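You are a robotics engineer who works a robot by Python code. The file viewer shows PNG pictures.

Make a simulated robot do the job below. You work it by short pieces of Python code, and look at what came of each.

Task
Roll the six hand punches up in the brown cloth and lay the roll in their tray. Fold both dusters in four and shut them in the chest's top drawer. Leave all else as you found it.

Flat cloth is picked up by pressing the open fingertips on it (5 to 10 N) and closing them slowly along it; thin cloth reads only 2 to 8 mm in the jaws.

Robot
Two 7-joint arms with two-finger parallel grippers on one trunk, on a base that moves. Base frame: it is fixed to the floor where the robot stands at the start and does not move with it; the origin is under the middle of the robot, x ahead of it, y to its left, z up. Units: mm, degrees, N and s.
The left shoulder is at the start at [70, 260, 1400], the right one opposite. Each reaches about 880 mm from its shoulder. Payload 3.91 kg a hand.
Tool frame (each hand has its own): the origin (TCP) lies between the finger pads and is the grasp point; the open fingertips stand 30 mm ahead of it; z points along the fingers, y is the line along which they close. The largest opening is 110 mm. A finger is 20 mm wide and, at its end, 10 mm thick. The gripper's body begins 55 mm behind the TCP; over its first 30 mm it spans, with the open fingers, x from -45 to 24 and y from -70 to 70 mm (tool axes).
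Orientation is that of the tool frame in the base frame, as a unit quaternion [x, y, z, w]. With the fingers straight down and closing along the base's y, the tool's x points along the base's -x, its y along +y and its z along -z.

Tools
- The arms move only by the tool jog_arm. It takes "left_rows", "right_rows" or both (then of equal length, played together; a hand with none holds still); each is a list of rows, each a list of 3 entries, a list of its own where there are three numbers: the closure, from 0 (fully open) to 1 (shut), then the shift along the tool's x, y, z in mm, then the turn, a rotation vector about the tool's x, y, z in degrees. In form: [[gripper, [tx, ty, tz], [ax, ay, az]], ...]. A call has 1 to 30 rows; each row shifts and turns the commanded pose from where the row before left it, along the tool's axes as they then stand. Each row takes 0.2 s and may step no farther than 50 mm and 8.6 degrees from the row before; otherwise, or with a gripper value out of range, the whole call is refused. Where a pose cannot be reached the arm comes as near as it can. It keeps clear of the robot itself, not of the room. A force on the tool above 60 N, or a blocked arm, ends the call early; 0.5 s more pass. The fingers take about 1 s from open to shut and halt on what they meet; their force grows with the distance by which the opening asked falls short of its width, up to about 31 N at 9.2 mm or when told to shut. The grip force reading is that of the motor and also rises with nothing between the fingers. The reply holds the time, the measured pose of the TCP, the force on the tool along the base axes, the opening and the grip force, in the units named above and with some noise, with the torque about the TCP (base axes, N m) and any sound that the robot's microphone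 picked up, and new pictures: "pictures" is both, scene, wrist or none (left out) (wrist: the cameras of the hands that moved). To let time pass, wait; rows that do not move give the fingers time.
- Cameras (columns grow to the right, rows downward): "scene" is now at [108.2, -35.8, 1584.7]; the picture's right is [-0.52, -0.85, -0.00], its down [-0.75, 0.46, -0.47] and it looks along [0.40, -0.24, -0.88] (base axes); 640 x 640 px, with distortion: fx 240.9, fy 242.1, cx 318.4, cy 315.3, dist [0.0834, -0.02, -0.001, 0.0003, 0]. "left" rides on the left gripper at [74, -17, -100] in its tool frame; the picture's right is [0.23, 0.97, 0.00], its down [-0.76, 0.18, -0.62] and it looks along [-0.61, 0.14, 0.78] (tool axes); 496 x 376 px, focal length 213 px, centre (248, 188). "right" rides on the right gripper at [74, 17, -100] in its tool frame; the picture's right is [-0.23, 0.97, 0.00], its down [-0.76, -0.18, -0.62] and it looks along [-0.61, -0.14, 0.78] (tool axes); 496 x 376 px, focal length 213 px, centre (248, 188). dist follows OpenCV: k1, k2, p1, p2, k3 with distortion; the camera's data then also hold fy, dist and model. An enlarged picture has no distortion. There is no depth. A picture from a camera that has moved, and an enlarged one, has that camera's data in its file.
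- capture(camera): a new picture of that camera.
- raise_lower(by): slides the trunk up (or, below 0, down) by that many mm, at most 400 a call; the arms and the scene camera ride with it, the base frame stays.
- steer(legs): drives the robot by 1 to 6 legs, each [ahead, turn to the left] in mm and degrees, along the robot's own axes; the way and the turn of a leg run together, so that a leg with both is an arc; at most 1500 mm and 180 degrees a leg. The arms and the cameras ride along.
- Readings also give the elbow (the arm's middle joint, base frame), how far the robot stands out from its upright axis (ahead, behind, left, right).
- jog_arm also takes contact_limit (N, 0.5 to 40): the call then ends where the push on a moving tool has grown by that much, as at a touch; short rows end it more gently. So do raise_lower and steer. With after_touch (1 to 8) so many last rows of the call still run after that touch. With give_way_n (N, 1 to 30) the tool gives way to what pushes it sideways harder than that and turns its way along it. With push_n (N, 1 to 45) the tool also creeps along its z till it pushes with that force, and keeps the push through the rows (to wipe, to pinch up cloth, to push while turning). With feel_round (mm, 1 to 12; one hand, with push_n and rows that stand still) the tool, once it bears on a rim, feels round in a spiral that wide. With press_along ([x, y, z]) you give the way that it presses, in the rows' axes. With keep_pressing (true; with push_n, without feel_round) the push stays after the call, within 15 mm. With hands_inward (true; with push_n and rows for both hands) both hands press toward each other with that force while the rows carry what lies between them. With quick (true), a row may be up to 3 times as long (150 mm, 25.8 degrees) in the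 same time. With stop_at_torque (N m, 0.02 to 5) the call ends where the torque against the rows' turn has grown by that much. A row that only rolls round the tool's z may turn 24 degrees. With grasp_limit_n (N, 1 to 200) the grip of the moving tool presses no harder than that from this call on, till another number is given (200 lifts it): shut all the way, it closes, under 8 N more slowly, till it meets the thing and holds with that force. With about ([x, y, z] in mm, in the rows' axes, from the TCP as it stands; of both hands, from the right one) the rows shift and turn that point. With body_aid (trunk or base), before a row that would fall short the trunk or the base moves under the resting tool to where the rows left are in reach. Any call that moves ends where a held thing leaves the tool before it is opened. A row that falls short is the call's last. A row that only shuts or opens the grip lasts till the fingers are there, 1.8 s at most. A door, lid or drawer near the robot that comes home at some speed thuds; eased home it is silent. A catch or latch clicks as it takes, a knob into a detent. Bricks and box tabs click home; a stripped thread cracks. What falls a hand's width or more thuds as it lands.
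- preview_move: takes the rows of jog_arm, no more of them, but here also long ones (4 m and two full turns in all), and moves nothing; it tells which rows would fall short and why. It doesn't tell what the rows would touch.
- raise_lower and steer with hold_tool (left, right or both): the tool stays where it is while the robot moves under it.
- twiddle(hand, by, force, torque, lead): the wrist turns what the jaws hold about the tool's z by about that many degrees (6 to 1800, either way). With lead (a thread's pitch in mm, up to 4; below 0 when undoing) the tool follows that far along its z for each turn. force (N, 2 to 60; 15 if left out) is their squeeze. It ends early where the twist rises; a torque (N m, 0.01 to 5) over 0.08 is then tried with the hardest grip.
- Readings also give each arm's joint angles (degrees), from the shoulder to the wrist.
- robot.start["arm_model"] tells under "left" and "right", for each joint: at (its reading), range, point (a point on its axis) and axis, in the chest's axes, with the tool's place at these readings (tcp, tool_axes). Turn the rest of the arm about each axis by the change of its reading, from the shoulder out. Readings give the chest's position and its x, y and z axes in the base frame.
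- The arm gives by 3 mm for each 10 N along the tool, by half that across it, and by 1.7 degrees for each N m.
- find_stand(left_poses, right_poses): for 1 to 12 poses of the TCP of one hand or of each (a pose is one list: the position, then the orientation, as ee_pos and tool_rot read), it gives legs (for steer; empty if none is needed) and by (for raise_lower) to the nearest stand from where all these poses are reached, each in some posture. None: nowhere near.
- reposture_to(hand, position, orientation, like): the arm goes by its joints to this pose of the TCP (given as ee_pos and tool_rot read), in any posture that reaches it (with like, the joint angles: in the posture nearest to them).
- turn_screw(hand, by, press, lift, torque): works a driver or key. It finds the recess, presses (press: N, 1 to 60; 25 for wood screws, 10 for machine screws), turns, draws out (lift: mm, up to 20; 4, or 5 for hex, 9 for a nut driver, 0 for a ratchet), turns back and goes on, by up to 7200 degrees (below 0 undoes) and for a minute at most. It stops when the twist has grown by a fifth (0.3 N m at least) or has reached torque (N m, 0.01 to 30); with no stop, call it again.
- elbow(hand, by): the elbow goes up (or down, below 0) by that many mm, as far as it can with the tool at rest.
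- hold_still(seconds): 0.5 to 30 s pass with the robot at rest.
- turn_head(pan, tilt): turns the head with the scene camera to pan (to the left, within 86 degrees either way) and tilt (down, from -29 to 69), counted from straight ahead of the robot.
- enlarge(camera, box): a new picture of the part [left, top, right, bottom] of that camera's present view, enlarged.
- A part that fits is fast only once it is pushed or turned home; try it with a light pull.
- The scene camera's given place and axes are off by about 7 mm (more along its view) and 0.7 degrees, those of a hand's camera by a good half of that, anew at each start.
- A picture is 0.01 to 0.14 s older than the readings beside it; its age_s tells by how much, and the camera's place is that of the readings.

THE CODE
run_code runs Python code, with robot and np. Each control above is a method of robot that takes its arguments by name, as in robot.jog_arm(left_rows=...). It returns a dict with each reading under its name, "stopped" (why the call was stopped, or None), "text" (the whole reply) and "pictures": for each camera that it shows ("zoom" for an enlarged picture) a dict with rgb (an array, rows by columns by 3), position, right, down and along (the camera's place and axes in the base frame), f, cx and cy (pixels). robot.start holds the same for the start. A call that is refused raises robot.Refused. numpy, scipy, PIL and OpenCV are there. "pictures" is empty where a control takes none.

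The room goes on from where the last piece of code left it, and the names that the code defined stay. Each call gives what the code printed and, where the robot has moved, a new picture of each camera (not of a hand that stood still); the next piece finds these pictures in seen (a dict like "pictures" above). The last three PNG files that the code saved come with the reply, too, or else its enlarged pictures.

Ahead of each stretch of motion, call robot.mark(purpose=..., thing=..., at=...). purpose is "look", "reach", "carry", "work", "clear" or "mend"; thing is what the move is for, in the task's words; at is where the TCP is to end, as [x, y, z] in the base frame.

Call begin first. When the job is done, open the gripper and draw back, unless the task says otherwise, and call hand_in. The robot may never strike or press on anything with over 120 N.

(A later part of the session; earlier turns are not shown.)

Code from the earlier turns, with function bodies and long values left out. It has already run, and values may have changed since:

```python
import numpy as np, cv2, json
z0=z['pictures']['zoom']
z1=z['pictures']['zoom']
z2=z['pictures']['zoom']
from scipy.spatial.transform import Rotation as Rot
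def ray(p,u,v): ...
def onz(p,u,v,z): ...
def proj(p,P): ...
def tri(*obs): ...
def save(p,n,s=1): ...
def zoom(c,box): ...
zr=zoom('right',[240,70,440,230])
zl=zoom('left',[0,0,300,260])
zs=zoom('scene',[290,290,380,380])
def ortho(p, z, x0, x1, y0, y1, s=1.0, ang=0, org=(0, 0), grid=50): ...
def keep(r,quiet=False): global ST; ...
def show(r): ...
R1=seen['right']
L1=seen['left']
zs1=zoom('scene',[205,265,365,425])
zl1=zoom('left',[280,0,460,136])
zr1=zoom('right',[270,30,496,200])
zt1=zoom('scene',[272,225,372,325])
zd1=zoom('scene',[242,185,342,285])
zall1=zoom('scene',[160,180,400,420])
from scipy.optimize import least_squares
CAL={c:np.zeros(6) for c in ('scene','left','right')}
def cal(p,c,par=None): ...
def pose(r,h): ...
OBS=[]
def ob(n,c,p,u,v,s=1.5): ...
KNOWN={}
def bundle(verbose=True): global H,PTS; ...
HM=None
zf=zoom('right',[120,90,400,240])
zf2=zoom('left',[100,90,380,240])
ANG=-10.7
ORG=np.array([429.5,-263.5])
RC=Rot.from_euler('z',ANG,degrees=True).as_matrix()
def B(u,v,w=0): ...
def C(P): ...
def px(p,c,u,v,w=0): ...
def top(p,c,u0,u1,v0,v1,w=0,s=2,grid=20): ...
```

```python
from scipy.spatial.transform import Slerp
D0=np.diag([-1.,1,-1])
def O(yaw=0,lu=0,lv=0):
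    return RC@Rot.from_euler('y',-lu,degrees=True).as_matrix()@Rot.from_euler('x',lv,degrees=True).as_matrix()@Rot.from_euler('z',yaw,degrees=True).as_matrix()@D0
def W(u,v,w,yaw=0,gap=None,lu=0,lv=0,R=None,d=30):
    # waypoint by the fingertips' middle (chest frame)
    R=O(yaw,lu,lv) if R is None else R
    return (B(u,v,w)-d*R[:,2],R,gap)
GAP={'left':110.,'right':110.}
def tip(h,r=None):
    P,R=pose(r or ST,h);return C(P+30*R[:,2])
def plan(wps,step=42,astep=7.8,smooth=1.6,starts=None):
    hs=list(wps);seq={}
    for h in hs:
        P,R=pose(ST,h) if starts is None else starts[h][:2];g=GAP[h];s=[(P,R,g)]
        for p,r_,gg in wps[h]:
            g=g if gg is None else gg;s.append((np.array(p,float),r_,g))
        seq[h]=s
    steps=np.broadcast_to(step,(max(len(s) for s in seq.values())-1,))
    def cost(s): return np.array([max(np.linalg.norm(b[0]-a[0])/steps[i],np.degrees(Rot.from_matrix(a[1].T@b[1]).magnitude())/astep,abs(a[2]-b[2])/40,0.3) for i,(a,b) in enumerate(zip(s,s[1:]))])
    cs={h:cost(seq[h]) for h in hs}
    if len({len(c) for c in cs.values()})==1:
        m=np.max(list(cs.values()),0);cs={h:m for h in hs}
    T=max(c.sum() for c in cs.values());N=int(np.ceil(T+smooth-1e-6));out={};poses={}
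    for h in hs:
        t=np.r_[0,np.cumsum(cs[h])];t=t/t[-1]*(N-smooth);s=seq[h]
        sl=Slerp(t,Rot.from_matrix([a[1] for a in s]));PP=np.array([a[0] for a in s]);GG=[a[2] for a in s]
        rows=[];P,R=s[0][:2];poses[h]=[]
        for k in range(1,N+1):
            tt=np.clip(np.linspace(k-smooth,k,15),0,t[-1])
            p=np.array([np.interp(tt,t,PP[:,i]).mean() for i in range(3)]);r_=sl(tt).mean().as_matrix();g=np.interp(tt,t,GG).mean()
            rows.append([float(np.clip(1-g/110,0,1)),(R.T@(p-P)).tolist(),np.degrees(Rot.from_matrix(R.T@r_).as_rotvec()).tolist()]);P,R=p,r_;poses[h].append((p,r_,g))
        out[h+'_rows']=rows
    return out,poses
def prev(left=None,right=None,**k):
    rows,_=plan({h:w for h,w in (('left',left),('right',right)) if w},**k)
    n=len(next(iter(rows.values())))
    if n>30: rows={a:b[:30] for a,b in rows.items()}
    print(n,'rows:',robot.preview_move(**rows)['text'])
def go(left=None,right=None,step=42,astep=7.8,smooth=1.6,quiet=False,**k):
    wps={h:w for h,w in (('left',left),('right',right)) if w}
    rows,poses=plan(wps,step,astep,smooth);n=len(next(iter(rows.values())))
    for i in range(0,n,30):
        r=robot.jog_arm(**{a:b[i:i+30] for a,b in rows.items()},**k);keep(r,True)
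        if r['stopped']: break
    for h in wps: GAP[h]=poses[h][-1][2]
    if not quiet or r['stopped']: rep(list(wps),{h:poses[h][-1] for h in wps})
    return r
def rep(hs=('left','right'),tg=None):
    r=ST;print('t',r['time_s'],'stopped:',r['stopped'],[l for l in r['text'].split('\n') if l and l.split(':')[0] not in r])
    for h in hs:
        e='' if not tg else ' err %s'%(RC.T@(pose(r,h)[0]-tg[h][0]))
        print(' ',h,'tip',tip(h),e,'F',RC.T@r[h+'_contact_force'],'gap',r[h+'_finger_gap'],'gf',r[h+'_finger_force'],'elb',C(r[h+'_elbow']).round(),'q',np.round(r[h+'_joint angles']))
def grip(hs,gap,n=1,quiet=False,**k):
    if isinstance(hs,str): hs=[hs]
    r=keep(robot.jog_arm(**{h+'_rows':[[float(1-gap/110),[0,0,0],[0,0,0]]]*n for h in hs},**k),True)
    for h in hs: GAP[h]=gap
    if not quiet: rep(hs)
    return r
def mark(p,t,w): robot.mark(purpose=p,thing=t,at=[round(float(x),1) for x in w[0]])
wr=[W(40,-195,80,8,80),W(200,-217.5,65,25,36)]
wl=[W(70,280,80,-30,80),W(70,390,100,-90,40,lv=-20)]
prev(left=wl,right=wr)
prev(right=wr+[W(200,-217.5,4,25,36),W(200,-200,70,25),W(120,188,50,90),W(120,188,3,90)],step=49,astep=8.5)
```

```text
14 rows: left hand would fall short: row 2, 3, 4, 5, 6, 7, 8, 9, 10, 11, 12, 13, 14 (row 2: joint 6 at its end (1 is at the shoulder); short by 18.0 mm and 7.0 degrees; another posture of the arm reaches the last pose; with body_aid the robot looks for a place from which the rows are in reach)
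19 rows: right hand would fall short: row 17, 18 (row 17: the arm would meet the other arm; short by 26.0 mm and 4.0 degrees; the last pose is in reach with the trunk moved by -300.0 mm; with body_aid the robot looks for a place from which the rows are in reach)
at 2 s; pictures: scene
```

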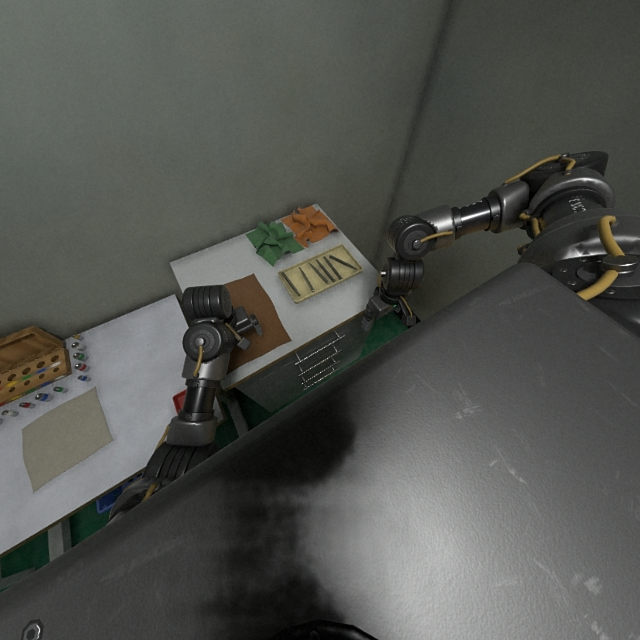

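```python
AM=robot.start['arm_model']
def fk(h,q,r=None,full=False):
    m=AM[h];R=np.eye(3);t=np.zeros(3);pts=[]
    for i in range(7):
        a=np.array(m['axis'][i]);a=a/np.linalg.norm(a);p=np.array(m['point'][i]);pts.append(R@p+t)
        Ri=Rot.from_rotvec(a*np.radians(q[i]-m['at'][i])).as_matrix();t=t+R@(p-Ri@p);R=R@Ri
    r=r or ST;Rc=np.array(r['chest axes']).T;pc=np.array(r['chest position'])
    P=pc+Rc@(R@np.array(m['tcp'])+t);Rt=Rc@R@np.array(m['tool_axes']).T
    return (P,Rt,[pc+Rc@p for p in pts]) if full else (P,Rt)
def ik(h,w,q0,dz=0,wc=0.02):
    rg=np.array(AM[h]['range']);mid=rg.mean(1);half=(rg[:,1]-rg[:,0])/2
    def f(q):
        P,R=fk(h,q);return np.r_[P+[0,0,dz]-w[0],3*np.degrees(Rot.from_matrix(R.T@w[1]).as_rotvec()),wc*50*((q-mid)/half)**3]
    s=least_squares(f,np.clip(q0,rg[:,0]+1,rg[:,1]-1),bounds=(rg[:,0],rg[:,1]),max_nfev=60)
    return s.x,np.linalg.norm(s.fun[:6]),(half-abs(s.x-mid)).min()
def iks(h,w,dz=0,n=14):
    rg=np.array(AM[h]['range']);rs=np.random.RandomState(0);out=[]
    for i in range(n):
        q,e,m=ik(h,w,rs.uniform(rg[:,0]*.8,rg[:,1]*.8),dz)
        if e<1 and not any(abs(q-o[0]).max()<15 for o in out): out.append((q,m))
    for q,m in sorted(out,key=lambda o:-o[1]): print('  ',q.round(),'margin',round(m),'elbow',C(fk(h,q,full=True)[2][3]+[0,0,dz]).round())
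    return out
for h in ('left','right'): print(fk(h,ST[h+'_joint angles'])[0]-ST[h+'_ee_pos'])
for dz in (0,-120):
  for h,w in [('left',wl[-1]),('left',W(40,250,0,-90)),('left',W(325,250,0,-90)),('left',W(325,250,0,-90,lu=20)),('right',W(200,-217,4,25)),('right',W(120,188,3,90)),('right',W(325,120,0,90))]:
    print(dz,h,C(w[0]));iks(h,w,dz,8)
```

```text
[0.1 0.1 0.3]
[-0.1  0.3  0.4]
0 left [ 70.  400.3 128.2]
   [  80.   44. -102.  114.  -57.   -6.   65.] margin 27 elbow [-22. 697. 442.]
   [105. -18. 147. 114.  57.  -6.  92.] margin 0 elbow [ 54. 355. 568.]
0 left [ 40. 250.  30.]
   [  77.    5. -117.   97.  -64.  -16.   91.] margin 20 elbow [ 61. 458. 402.]
   [  13.   -1.  -42.  101.   22. -113.  -70.] margin 2 elbow [-196.  427.  135.]
0 left [325. 250.  30.]
0 left [314.7 250.   28.2]
   [ 53.  -4. -43.  37. -39. -59. -17.] margin 19 elbow [  8. 404. 291.]
   [ 60.  -5. -60.  30. -48. -45.   2.] margin 18 elbow [ 27. 397. 325.]
0 right [ 200. -217.   34.]
   [ 70.  39. -95.  61. -68.  -5.  87.] margin 16 elbow [  -5. -283.  392.]
   [  28.    9.   12.   73.    9. -103.  -48.] margin 12 elbow [ -96. -132.  185.]
   [ 87.   0. 138.  69.  43.  13. 170.] margin 2 elbow [ 76. -86. 458.]
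0 right [120. 188.  33.]
   [  77.   -3. -113.   72.  -65.   -6.   78.] margin 19 elbow [ 62. -15. 401.]
   [  24.  -10.  -37.   80.   24. -106.  -74.] margin 9 elbow [-130.   19.  171.]
0 right [325. 120.  30.]
-120 left [ 70.  400.3 128.2]
   [ 101.   45. -106.  123.  -59.    7.   77.] margin 21 elbow [-26. 703. 424.]
   [124. -19. 147. 123.  57.   7.  91.] margin 0 elbow [ 12. 350. 559.]
-120 left [ 40. 250.  30.]
   [  96.    4. -118.  112.  -62.   -4.  104.] margin 22 elbow [ 72. 454. 407.]
-120 left [325. 250.  30.]
   [ 65. -14.  -7.  23. -23. -90. -52.] margin 9 elbow [ 40. 358. 253.]
-120 left [314.7 250.   28.2]
   [  84.   -1. -102.   50.  -65.  -13.   50.] margin 19 elbow [ 69. 417. 332.]
   [ 51.  -7. -18.  56. -53. -86. -18.] margin 16 elbow [  5. 395. 168.]
   [ 76.  -0. -78.  46. -72. -31.  37.] margin 12 elbow [ 63. 423. 293.]
-120 right [ 200. -217.   34.]
   [  94.   43. -117.   79.  -67.    8.  102.] margin 17 elbow [  -2. -304.  388.]
   [102.  -4. 134.  83.  48.  17. 165.] margin 7 elbow [ 74. -64. 438.]
-120 right [120. 188.  33.]
   [  95.   -3. -117.   88.  -63.    6.   92.] margin 20 elbow [ 75. -21. 400.]
-120 right [325. 120.  30.]
   [ 65. -11.  -5.  24. -36. -90. -41.] margin 12 elbow [ 48.  10. 251.]
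at 2 s; pictures: none, as the robot has not moved
```

```python
q0=np.array(ST['left_joint angles'])
wpark=W(70,385,110,-90,110,lv=-20)
q1,e,m=ik('left',wpark,[80,44,-102,114,-57,-6,65]);print(q1,e,m)
for s in np.linspace(0,1,11):
    P,R,pts=fk('left',q0+(q1-q0)*s,full=True)
    print(round(s,1),C(P+30*R[:,2]),min(C(P+R@[x,y,30])[2] for x in (-10,10) for y in (-65,65)).round(),RC.T@R[:,2]*10,C(pts[3]))
```

```text
[  82.    43.8 -102.7  115.   -57.    -5.3   66.6] 0.002065616313646338 26.98585614547941
0.0 [ 84.1 213.4  35.5] 35.0 [  0.  -0. -10.] [-158.8  379.7  155.4]
0.1 [157.2 213.7  73.2] 66.0 [ 3.3  0.2 -9.4] [-122.5  411.4  168.1]
0.2 [209.6 201.6 117.9] 103.0 [ 5.8 -0.3 -8.1] [-88.8 443.6 186.8]
0.3 [238.2 182.3 157.5] 135.0 [ 7.3 -1.4 -6.7] [-58.9 476.2 210.9]
0.4 [245.1 163.9 182.6] 153.0 [ 7.7 -2.9 -5.6] [-33.8 509.  239.9]
0.5 [235.2 155.3 188.9] 154.0 [ 7.3 -4.3 -5.3] [-14.4 541.7 272.6]
0.6 [214.3 163.9 178.3] 142.0 [ 6.4 -5.3 -5.6] [ -1.3 574.  308. ]
0.7 [186.6 193.7 156.8] 122.0 [ 5.  -5.7 -6.5] [  4.9 605.7 344.8]
0.8 [153.8 244.1 133.2] 105.0 [ 3.5 -5.4 -7.7] [  4.1 636.5 381.8]
0.9 [115.4 310.6 115.7] 99.0 [ 1.8 -4.5 -8.7] [ -3.8 666.1 417.6]
1.0 [ 70. 385. 110.] 107.0 [ 0.  -3.4 -9.4] [-18.4 694.1 450.7]
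at 2 s; pictures: none, as the robot has not moved
```

```python
mark('clear','brown cloth',wpark)
r=keep(robot.elbow(hand='left',by=260),True);rep()
wr=[W(40,-195,80,8,80),W(200,-217.5,60,25,36)]
wl=[W(75,290,85,-35,80),W(70,385,110,-90,40,lv=-20)]
prev(left=wl,right=wr)
```

```text
t 2.5 stopped: None []
  left tip [ 84.8 213.   34.8]  F [-0.2 -0.1  0.4] gap 110.0 gf 0.2 elb [-158.  379.  156.] q [  19.   -8.  -36.   94.   12. -115.   26.]
  right tip [ -60.6 -182.4   24.8]  F [-0.3  0.   0. ] gap 110.0 gf 0.0 elb [-134. -395.  393.] q [ 57.  64. -92. 126. -71. -30. 148.]
14 rows: left hand would fall short: row 2, 3, 4, 5, 6, 7, 8, 9, 10, 11, 12, 13, 14 (row 2: joint 6 at its end (1 is at the shoulder); short by 17.0 mm and 7.0 degrees; another posture of the arm reaches the last pose; with body_aid the robot looks for a place from which the rows are in reach)
at 2 s; pictures: scene
```

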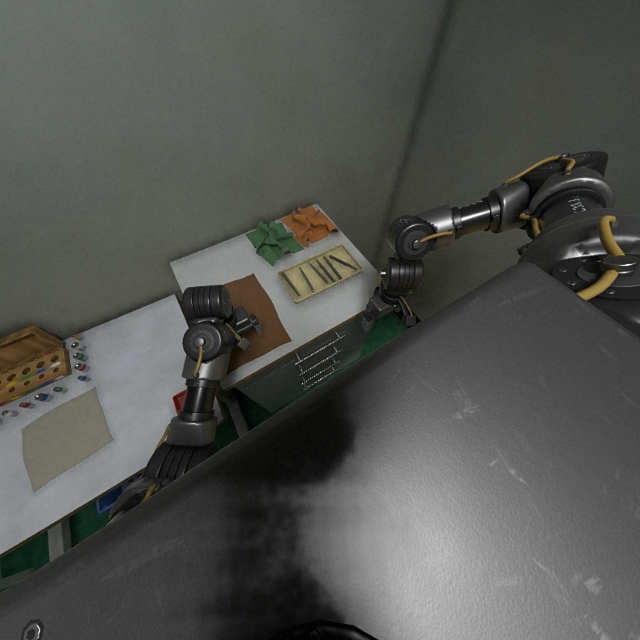

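```python
print(ST['text'][-500:]); print([k for k in ST])
wl=[W(150,230,110,0,60,lu=28)]
prev(left=wl,right=wr)
q=np.array(ST['left_joint angles']);q,e,m=ik('left',wl[-1],q,wc=0.001);print(q,e)
for s in np.linspace(0,1,6):
    P,R,pts=fk('left',q+(q1-q)*s,full=True)
    print(round(s,1),C(P+30*R[:,2]),min(C(P+R@[x,y,30])[2] for x in (-10,10) for y in (-65,65)).round(),RC.T@R[:,2]*10,C(pts[3]))
```

```text
t_force: [-0.3, 0.1, 0.0]
right_ft_torque: [-0.02, -0.04, 0.0]
right_finger_gap: 110.0
right_finger_force: 0.0
right_joint angles: [57.2, 64.1, -92.4, 126.5, -71.2, -30.0, 147.7]
right_elbow: [224.0, -627.0, 1295.0]
trunk travel left (down, up): [-910.0, 30.0]
robot x, y, heading: [98.5, -8.1, -10.2]
stands out: [510.0, 280.0, 320.0, 650.0]
chest position: [99.1, -8.4, 1400.4]
chest axes: [[0.9845, -0.1756, 0.0004], [0.1756, 0.9845, -0.0001], [-0.0004, 0.0002, 1.0]]
head pan, tilt: [-31.4, 62.1]
['stopped', 'text', 'time_s', 'left_ee_pos', 'left_tool_rot', 'left_contact_force', 'left_ft_torque', 'left_finger_gap', 'left_finger_force', 'left_joint angles', 'left_elbow', 'left hand out of reach, approached as far as the arm can', 'right_ee_pos', 'right_tool_rot', 'right_contact_force', 'right_ft_torque', 'right_finger_gap', 'right_finger_force', 'right_joint angles', 'right_elbow', 'trunk travel left (down, up)', 'robot x, y, heading', 'stands out', 'chest position', 'chest axes', 'head pan, tilt', 'pictures']
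9 rows: every row is in reach
[  24.     1.7  -42.9  108.    -5.5 -103.8   47.7] 0.0004904274253796572
0.0 [150. 230. 110.] 105.0 [ 4.7 -0.  -8.8] [-129.9  442.2  161.2]
0.2 [204.7 187.6 171.2] 156.0 [ 7.4 -1.9 -6.5] [-71.3 494.3 202. ]
0.4 [203.3 158.6 190. ] 162.0 [ 7.2 -4.3 -5.4] [-27.6 546.6 257.2]
0.6 [172.6 180.1 163.3] 131.0 [ 5.4 -5.7 -6.2] [ -2.9 598.1 321.5]
0.8 [129.3 263.2 124.1] 101.0 [ 2.9 -5.1 -8.1] [  0.5 647.5 388.4]
1.0 [ 70.9 384.6 109.7] 106.0 [-0.  -3.4 -9.4] [-17.2 693.7 450.6]
at 2 s; pictures: scene
```

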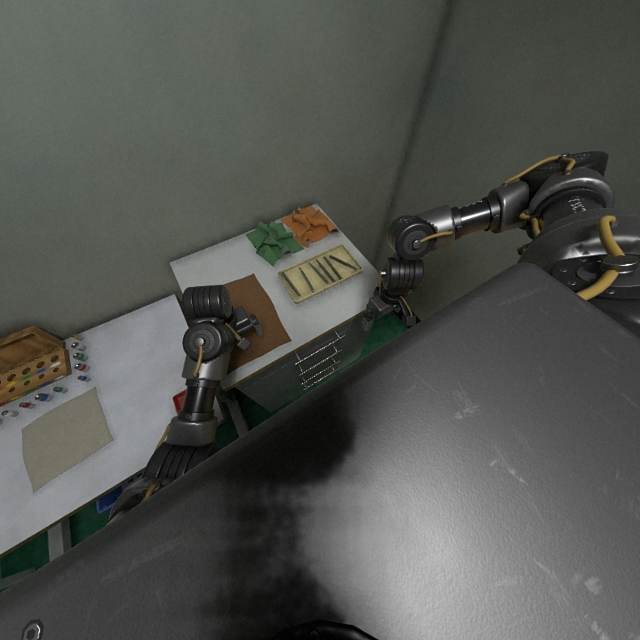

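```python
wl=[W(120,270,105,-10,40,lu=26)]
rows,_=plan(dict(left=wl,right=wr));pv=robot.preview_move(**rows)['text'];print(pv)
if 'every row' not in pv: wl=[W(150,230,110,0,40,lu=28)]
mark('reach','hand punch',wr[-1])
go(left=wl,right=wr)
mark('clear','brown cloth',wpark)
r=keep(robot.reposture_to(hand='left',position=wpark[0].tolist(),orientation=Rot.from_matrix(wpark[1]).as_quat().tolist(),like=q1.tolist()),True);rep()
zr2=zoom('right',[130,50,380,240])
zs2=zoom('scene',[160,180,400,420])
```

```text
every row is in reach
t 4.7 stopped: None []
  left tip [120.  269.6 105. ]  err [-0.  -0.5 -0. ] F [ 0.  -0.2  0.3] gap 39.8 gf 0.1 elb [-151.  479.  152.] q [  20.    7.  -44.  116.    5. -107.   29.]
  right tip [ 201.  -217.5   60.3]  err [ 1.  -0.2  0.3] F [-0.4 -0.3 -0.1] gap 35.9 gf 0.2 elb [  -3. -300.  439.] q [  80.   42. -102.   71.  -70.   -1.   94.]
t 7.5 stopped: None []
  left tip [ 69.7 384.8 109.3]  F [0.4 0.2 0.3] gap 39.8 gf 0.1 elb [-20. 695. 444.] q [  80.   44. -100.  115.  -59.   -6.   66.]
  right tip [ 200.9 -217.4   60.2]  F [-0.1  0.2  0. ] gap 35.9 gf 0.0 elb [  -2. -300.  442.] q [  81.   42. -104.   71.  -69.   -0.   95.]
at 8 s; pictures: scene, right, left, 034_zoom.png, 035_zoom.png
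```

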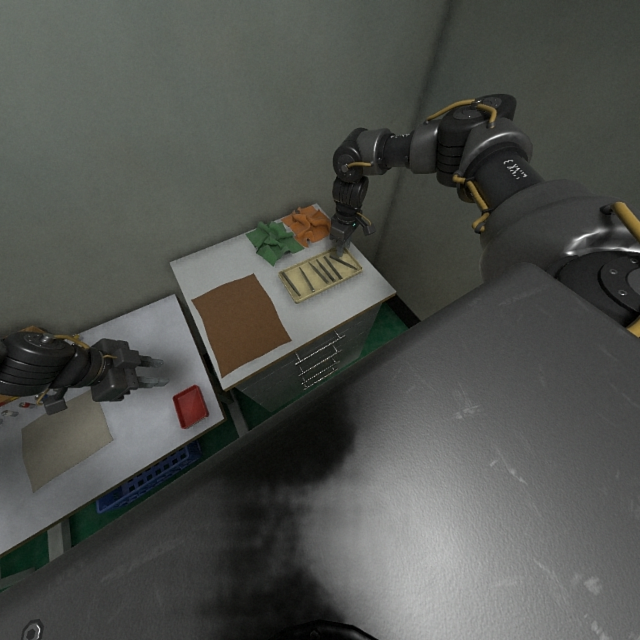

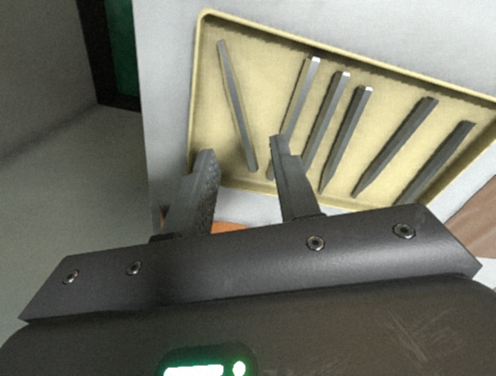

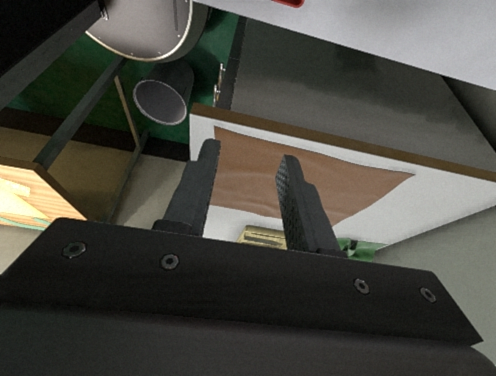

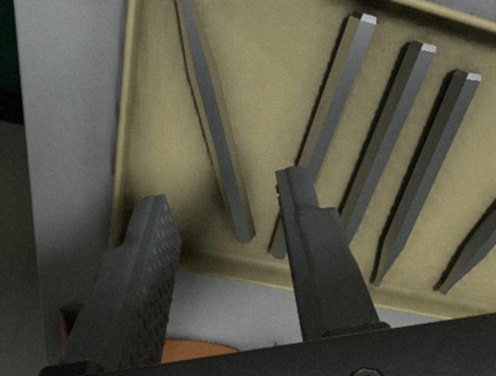

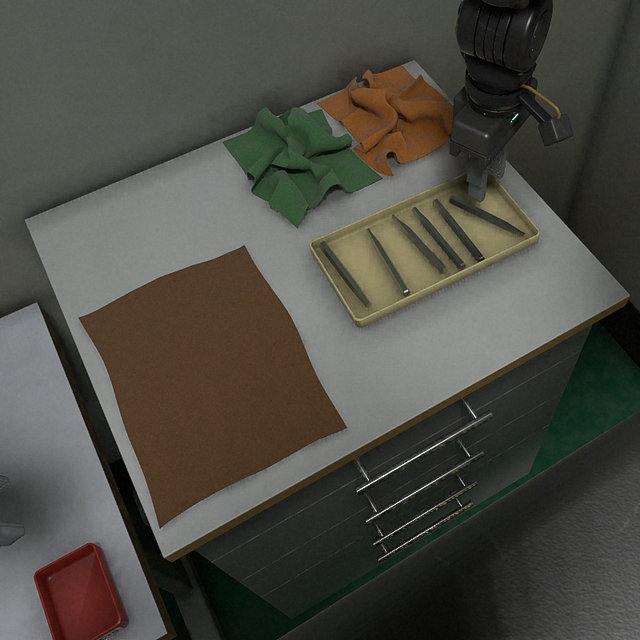

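```python
R2=seen['right'];L2=seen['left']
zr3=zoom('right',[180,0,496,240])
a=top(zr3,'right',110,300,-290,20,8,3,20);b=top(zt1,'scene',110,300,-290,20,8,3,20)
save(np.vstack([a,b]),'a.png')
zl3=zoom('left',[170,70,470,297])
save(zr3,'b.png',2);save(zl3,'c.png',2)
```

```text
at 8 s; pictures: a.png, b.png, c.png
```

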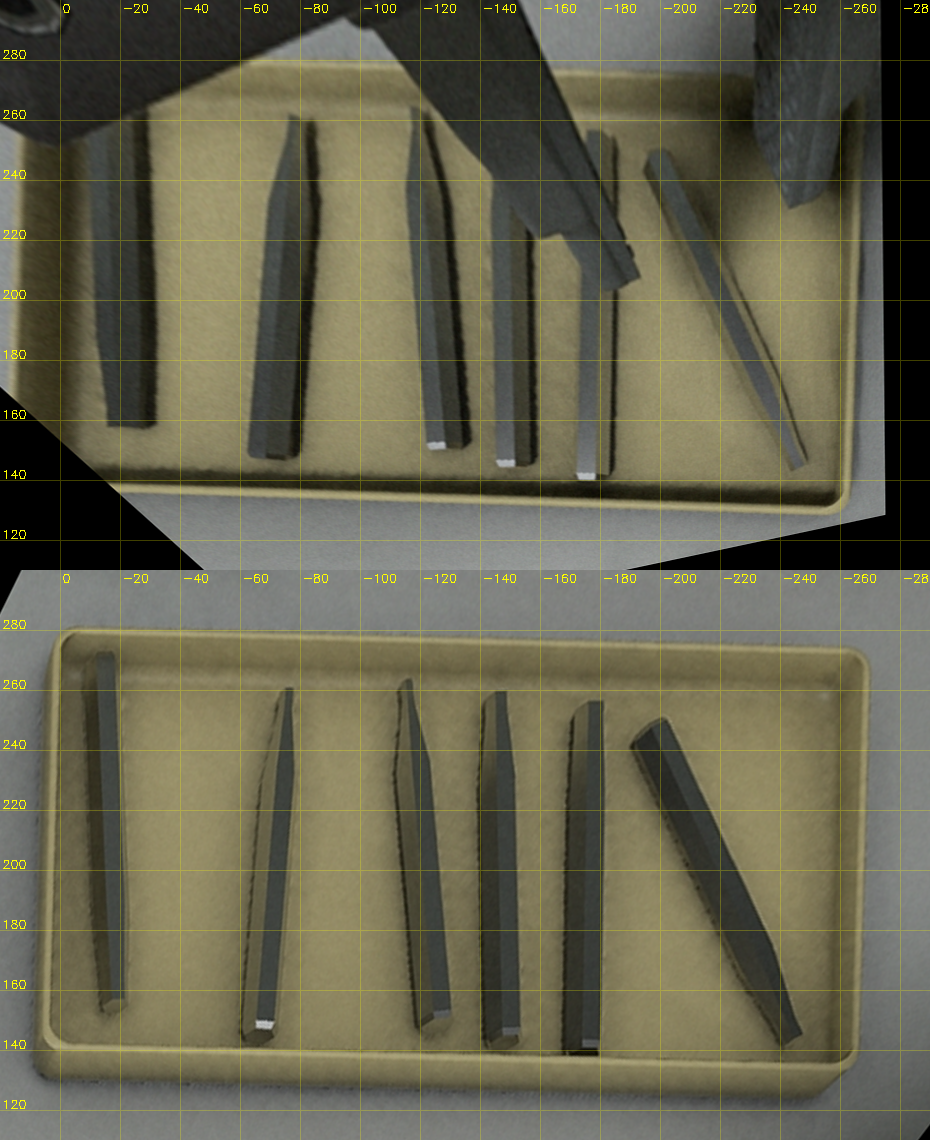

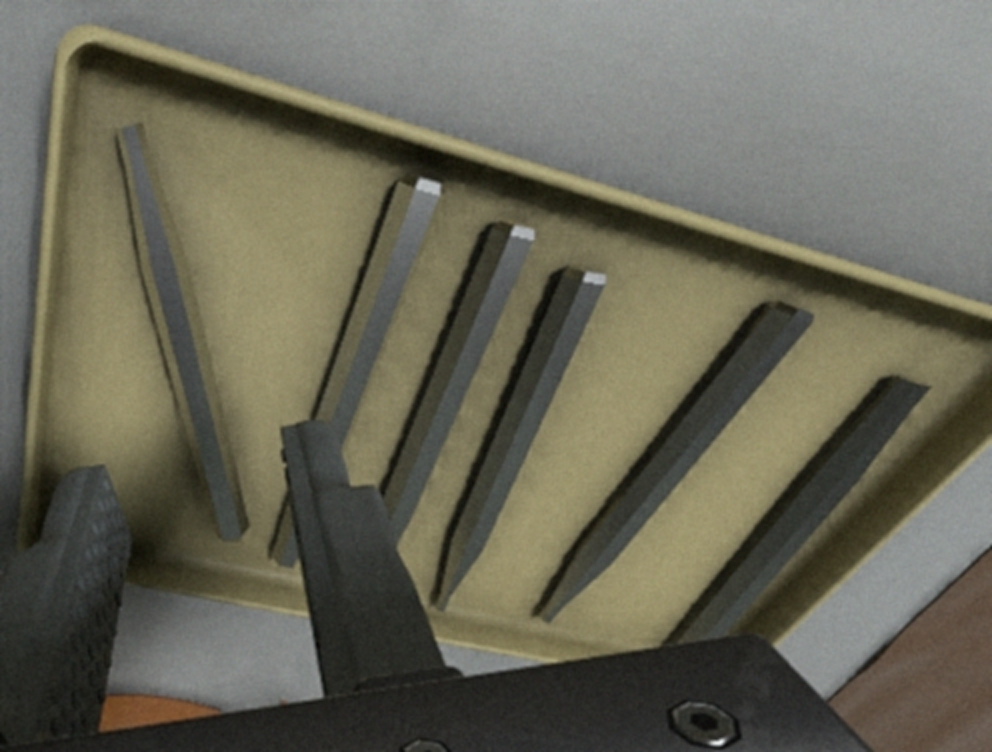

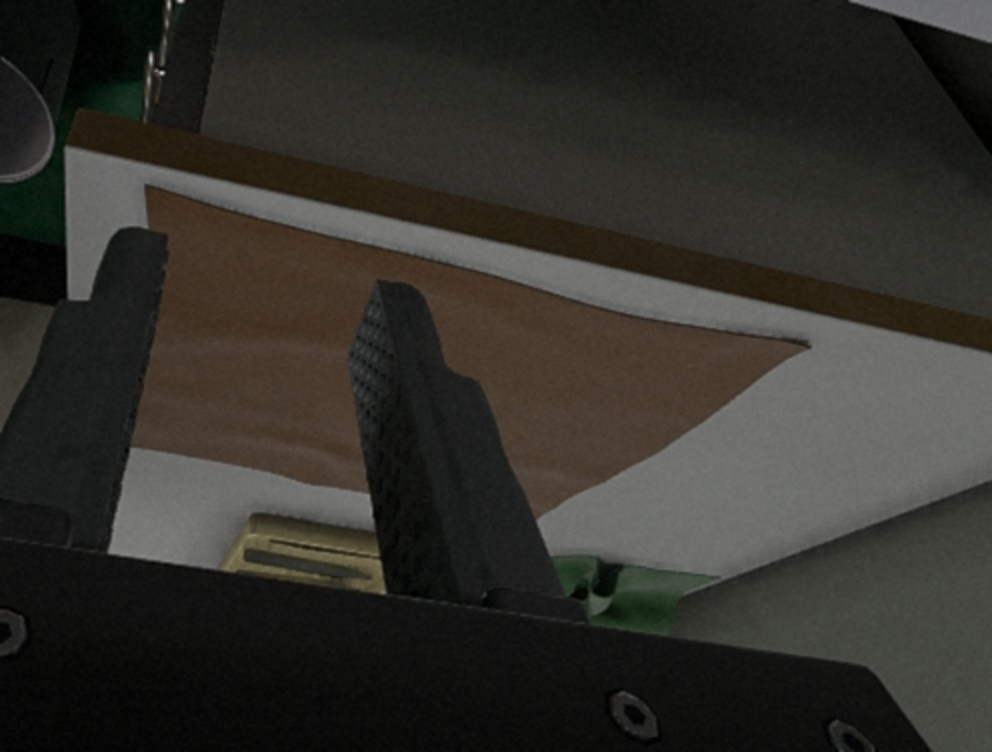

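```python
for n,l in {
 'p2t':[('right',zr3,274.5,310),('scene',zt1,176,268)],
 'p3t':[('right',zr3,220.5,304),('scene',zt1,236,237)],
 'p3h':[('right',zr3,297,138.5),('scene',zt1,355,363)],
 'p4h':[('right',zr3,261.5,116.5),('scene',zt1,397,353)],
 'p5h':[('right',zr3,214.5,93),('scene',zt1,442,337)],
 'p6t':[('right',zr3,65,63.5),('scene',zt1,543,281)],
 'rimFR':[('right',zr3,37,20),('scene',zt1,578,280)],
 'TFL':[('left',zl3,33,73.5),('scene',zs2,166,558)],
 'CFL':[('left',zl3,72.5,92),('scene',zs2,160,526)],
 'CBL':[('left',zl3,405,173),('scene',zs2,79,318),('scene',z2,70,173)],
 'TFR':[('scene',zs2,629,296),('right',R1,159,208)],
 }.items():
    if n=='TFR': continue
    for c,p,u,v in l: ob(n,c,p,u,v,1.3)
bundle(False)
for k in PTS: print(k,C(PTS[k]))
a=top(zr3,'right',110,300,-290,20,12,3,20);b=top(zt1,'scene',110,300,-290,20,12,3,20)
save(np.vstack([a,b]),'a.png')
```

```text
{'scene': [-2.42, -4.82, 0.11, 0.71, -0.2, 0.86], 'left': [-1.1, 0.1, 4.11, 0.12, -0.11, -0.06], 'right': [2.4, 1.66, 1.57, -0.05, 0.13, 0.05]} H 900.0 +- 3.0
rms 0.47918346473678675 [('p1L', 'scene', [-0.0, -2.4]), ('CFL', 'scene', [-0.4, 2.6])]
CBL [334.5 293.9   1.8]
CBR [329.1  73.6   1.5]
CFL [ 33.7 302.    2.1]
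CFR [31.1 81.6  1.4]
Cg1 [ 335.8 -139.8    1.5]
Cg2 [520.3  22.2   1.5]
TBL [530.  308.2  -0. ]
TBR [ 528.2 -309.1   -0. ]
TFL [  3.4 308.6  -0.2]
h1L [ -6.6 100.8 -98.7]
h1R [  -7.9  -99.4 -100.7]
h2L [  -6.8  100.  -241.2]
h2R [  -7.9  -99.3 -245.4]
h3L [  -5.3   99.7 -386.5]
h3R [  -7.2  -99.8 -390.5]
h4L [  -4.3   99.5 -510.9]
h4R [  -5.9  -99.9 -515.3]
p1L [  31.8   80.  -101.1]
p2t [261.8 -76.2   9.7]
p3h [ 152.5 -125.5   11.2]
p3t [ 264.8 -116.7    8.3]
p4h [ 146.7 -148.3   11. ]
p5h [ 142.2 -174.8   11.4]
p6t [ 145.4 -244.9    9.9]
rimFR [ 132.5 -257.6   16. ]
at 8 s; pictures: a.png
```

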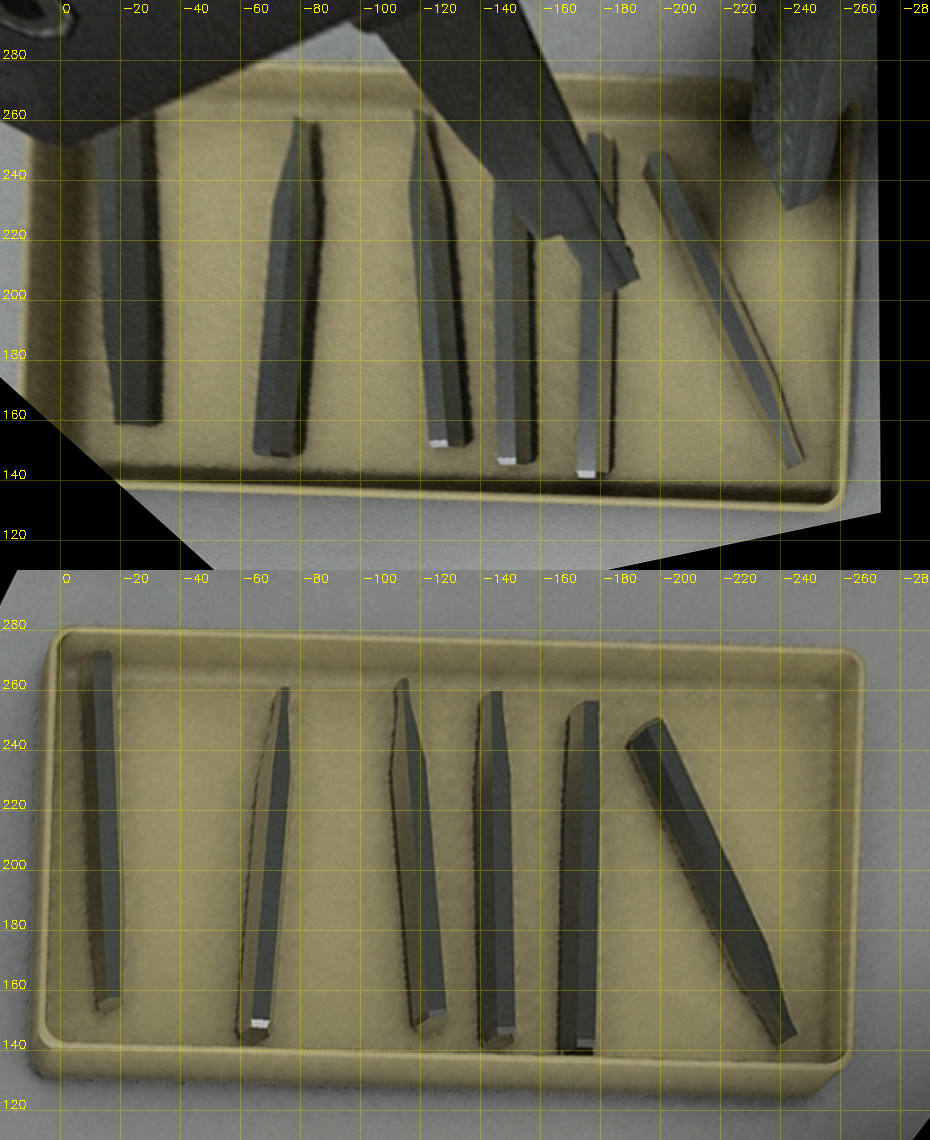

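```python
PU={6:(199,-220,25),5:(196,-176.4,-1.5),4:(198,-147.3,1.2),3:(202,-121.5,4.6),2:(199,-71.6,-4.2),1:(217,-16.4,1.5)}
u,v,y=PU[6]
mark('reach','hand punch',W(u,v,3,y))
go(right=[W(u,v,12,y,28)],smooth=1.2)
go(right=[W(u,v,-4,y,28)],step=3,smooth=1,contact_limit=3)
```

```text
t 8.6 stopped: None []
  right tip [ 198.  -220.2   11.1]  err [-0.9 -0.1 -0.9] F [-0.2 -0.   0.1] gap 27.7 gf 0.2 elb [   1. -286.  413.] q [  75.   40. -104.   65.  -64.   -1.   92.]
t 10.6 stopped: stopped in row 7 (right hand): the force on the tool changed by as much as was asked; the commanded pose now lies on the row's line, as far along as the tool got []
  right tip [ 199.7 -219.7   -0.8]  err [0.7 0.3 3.2] F [-0.3 -0.2  0.5] gap 27.7 gf 0.1 elb [   1. -282.  405.] q [  74.   39. -104.   63.  -62.   -0.   90.]
at 11 s; pictures: scene, right
```

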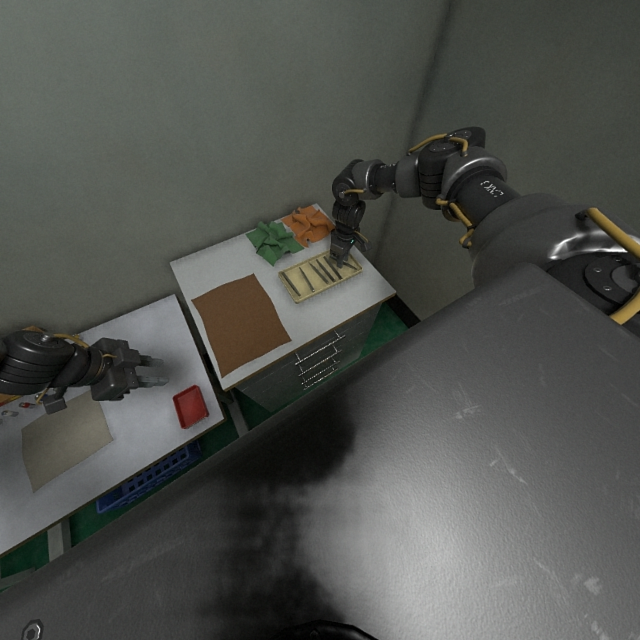

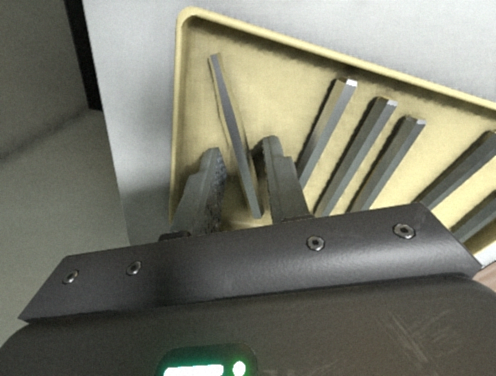

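```python
u,v,y=PU[6]
go(right=[W(u+.5,v,-0.1,y,0)],smooth=1)
grip('right',0,1)
VC=188
mark('carry','hand punch',W(141,VC,0,90))
go(right=[W(u,v+5,55,y+3),W(145,VC-25,55,88),W(141,VC,6,90)])
go(right=[W(141,VC,-6,90)],step=3,smooth=1,contact_limit=3)
zz=zoom('right',[130,30,380,220])
```

```text
t 11.2 stopped: None []
  right tip [ 199.4 -220.8   -0.3]  err [-0.1 -0.9 -0.2] F [ 0.3 -0.  -0.1] gap 11.3 gf 30.5 elb [   0. -283.  405.] q [  74.   39. -104.   63.  -62.   -0.   91.]
t 11.4 stopped: None []
  right tip [ 199.4 -220.7   -0.3]  F [-0.  -0.3 -0.1] gap 11.3 gf 31.0 elb [   0. -283.  405.] q [  74.   39. -104.   63.  -62.   -0.   91.]
t 14.7 stopped: None []
  right tip [140.9 189.2   4.7]  err [-0.1  1.2 -1.3] F [-0.1 -0.3 -0.6] gap 11.3 gf 30.4 elb [ 61.  -9. 397.] q [  76.   -4. -110.   66.  -67.   -5.   72.]
t 16.3 stopped: stopped in row 5 (right hand): the force on the tool changed by as much as was asked; the commanded pose now lies on the row's line, as far along as the tool got []
  right tip [141.2 188.2  -3.3]  err [0.2 0.3 2.7] F [-0.4 -0.2  0.7] gap 11.3 gf 30.6 elb [ 60.  -7. 391.] q [  75.   -5. -111.   64.  -66.   -5.   71.]
at 16 s; pictures: scene, right, 046_zoom.png
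```

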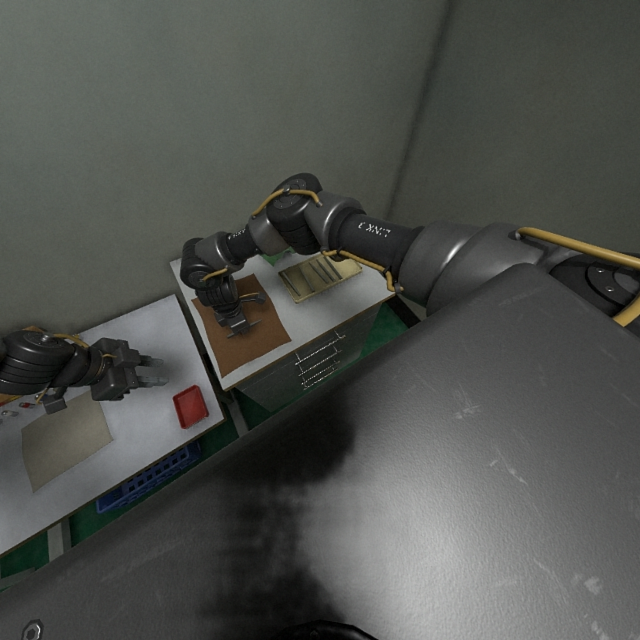

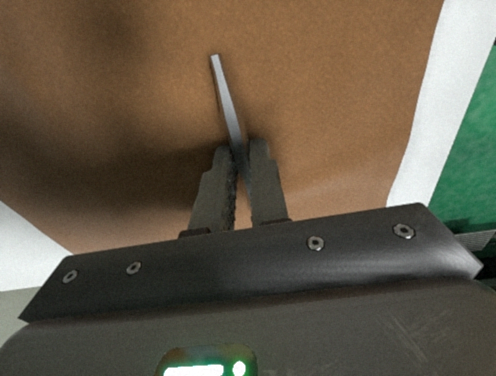

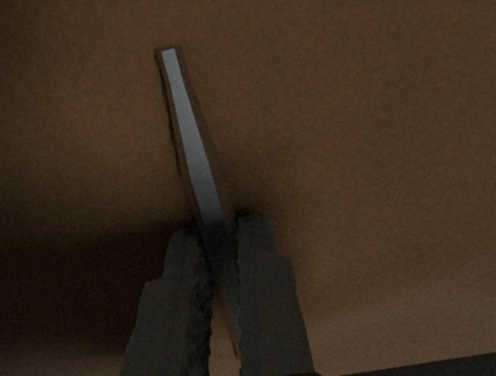

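```python
def fetch(k,off=0,g=22):
    u,v,y=PU[k];t=tip('right')
    mark('reach','hand punch',W(u,v+off,0,y))
    go(right=[W(t[0],t[1],t[2]+1.0,90,20)],smooth=1,quiet=True)
    go(right=[W(t[0],t[1]-4,max(t[2]+30,48),88,g),W(u-5,v+20,48,y+3),W(u,v+off,15,y)],quiet=True)
    go(right=[W(u,v+off,-0.1,y)],step=6,smooth=1,contact_limit=4)
def carry(k,uu,ww,vv=VC):
    u,v,y=PU[k]
    go(right=[W(u,v,0,y,0)],smooth=1,quiet=True);
    if ST['right_finger_force']<28: grip('right',0,1,quiet=True)
    rep(['right'])
    assert 7<ST['right_finger_gap']<15
    mark('carry','hand punch',W(uu,vv,ww,90))
    go(right=[W(u,v+2,55,y+2),W(uu+3,vv-20,58,88),W(uu,vv,ww+3,90)],quiet=True)
    go(right=[W(uu,vv,ww-2,90)],step=3,smooth=1,contact_limit=3)
fetch(5,-1.5,22)
zz=zoom('right',[130,30,380,220]);zy=zoom('scene',[190,270,300,380])
```

```text
t 21.7 stopped: None []
  right tip [ 196.5 -177.5   -0.3]  err [ 0.4  0.4 -0.2] F [-0.1 -0.2 -0.1] gap 20.3 gf 0.2 elb [   6. -271.  398.] q [  72.   37. -101.   67.  -65.   -5.  123.]
at 22 s; pictures: scene, right, 051_zoom.png, 052_zoom.png
```

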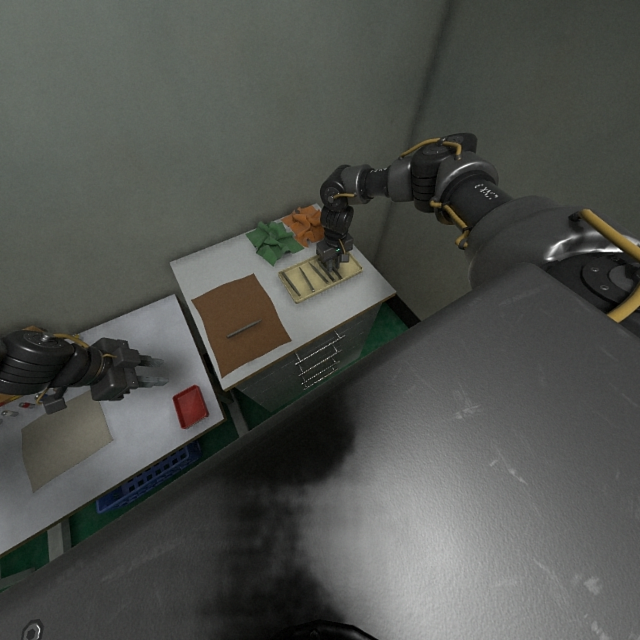

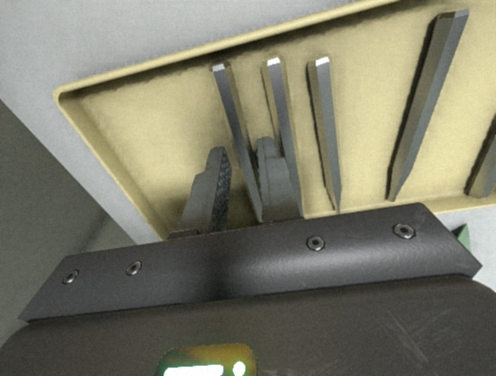

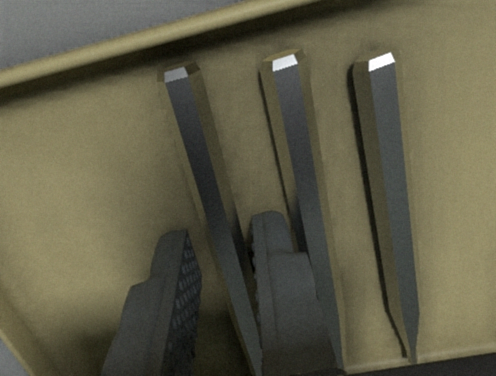

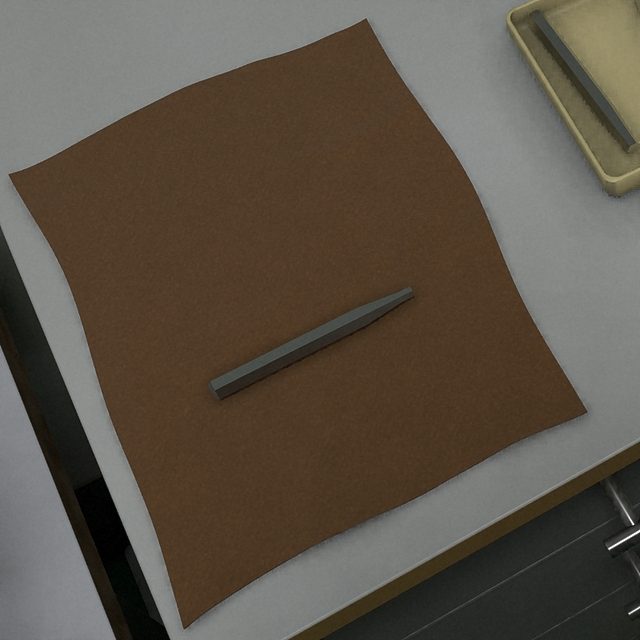

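```python
def fetch(k,off=0,g=22,rel=17):
    u,v,y=PU[k];t=tip('right')
    mark('reach','hand punch',W(u,v+off,0,y))
    go(right=[W(t[0],t[1],t[2]+0.8,90,rel)],smooth=1,quiet=True)
    if ST['right_finger_gap']<rel-2.5: grip('right',rel,1,quiet=True)
    go(right=[W(t[0],t[1],max(t[2]+30,48),89,rel),W(u-5,v+20,48,y+3,g),W(u,v+off,15,y)],quiet=True)
    go(right=[W(u,v+off,-0.1,y)],step=6,smooth=1,contact_limit=4)
carry(5,115,-1.5,VC+2)
fetch(4,-2.5,23)
zz=zoom('right',[130,30,380,220]);zy=zoom('scene',[190,270,300,380])
```

```text
t 22.4 stopped: None []
  right tip [ 195.2 -176.3   -0.2]  F [-0.4 -0.1 -0.1] gap 11.3 gf 30.9 elb [   9. -269.  398.] q [  73.   37. -101.   67.  -65.   -4.  122.]
t 27.2 stopped: None []
  right tip [115.5 190.1  -3. ]  err [0.4 0.1 0.5] F [-0.3  0.1 -0.7] gap 11.3 gf 30.9 elb [ 61. -14. 395.] q [  76.   -4. -113.   72.  -65.   -8.   78.]
t 32.9 stopped: stopped in row 4 (right hand): the force on the tool changed by as much as was asked; the commanded pose now lies on the row's line, as far along as the tool got []
  right tip [ 197.6 -150.5    6.5]  err [-0.3 -0.7  6.6] F [-0.4 -0.2  0. ] gap 23.4 gf 0.0 elb [  14. -259.  398.] q [ 72.  35. -99.  68. -67.  -6. 123.]
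at 33 s; pictures: scene, right, 060_zoom.png, 061_zoom.png
```

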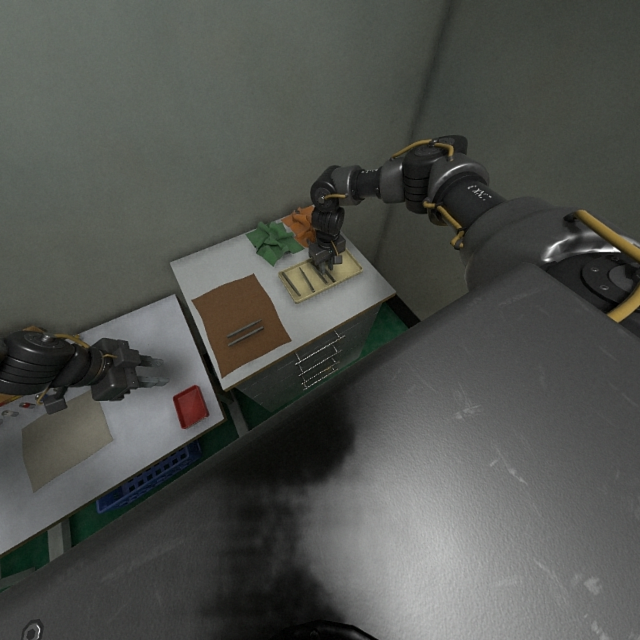

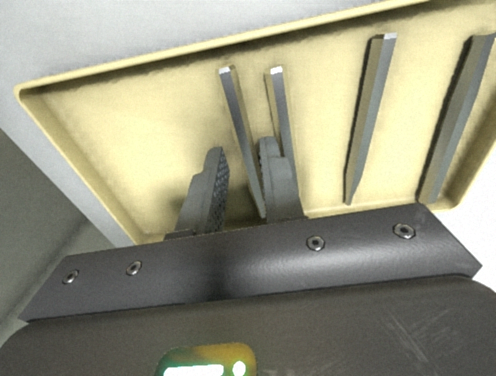

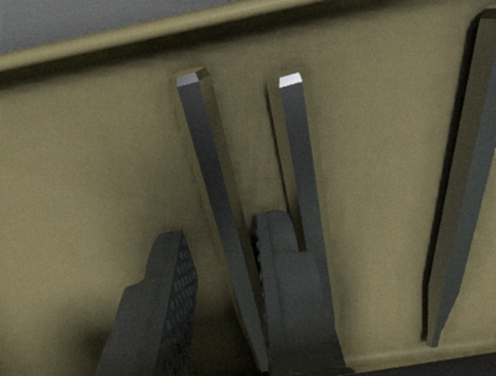

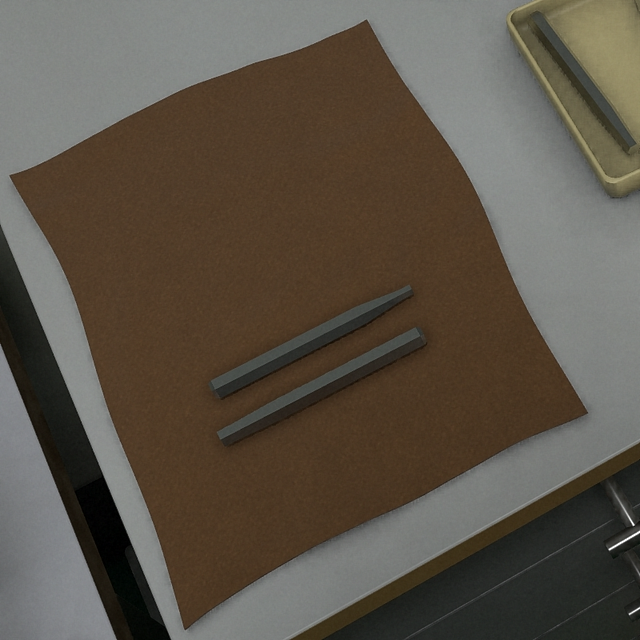

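```python
zz=zoom('right',[190,50,330,190])
save(zz,'b.png',2)
a=top(zz,'right',130,230,-185,-95,7.5,8,10);save(a,'a.png')
P,R=pose(ST,'right');g=ST['right_finger_gap']/2
im=cv2.resize(zz['rgb'],None,fx=2,fy=2)
for y in (-g,g,-g-10,g+10):
    for x in (10,):
        cv2.circle(im,tuple((2*proj(cal(zz,'right'),P+R@np.array([x,y,30]))[0]).round().astype(int).tolist()),3,(255,0,0),-1)
save(im,'b.png')
```

```text
at 33 s; pictures: a.png, b.png
```

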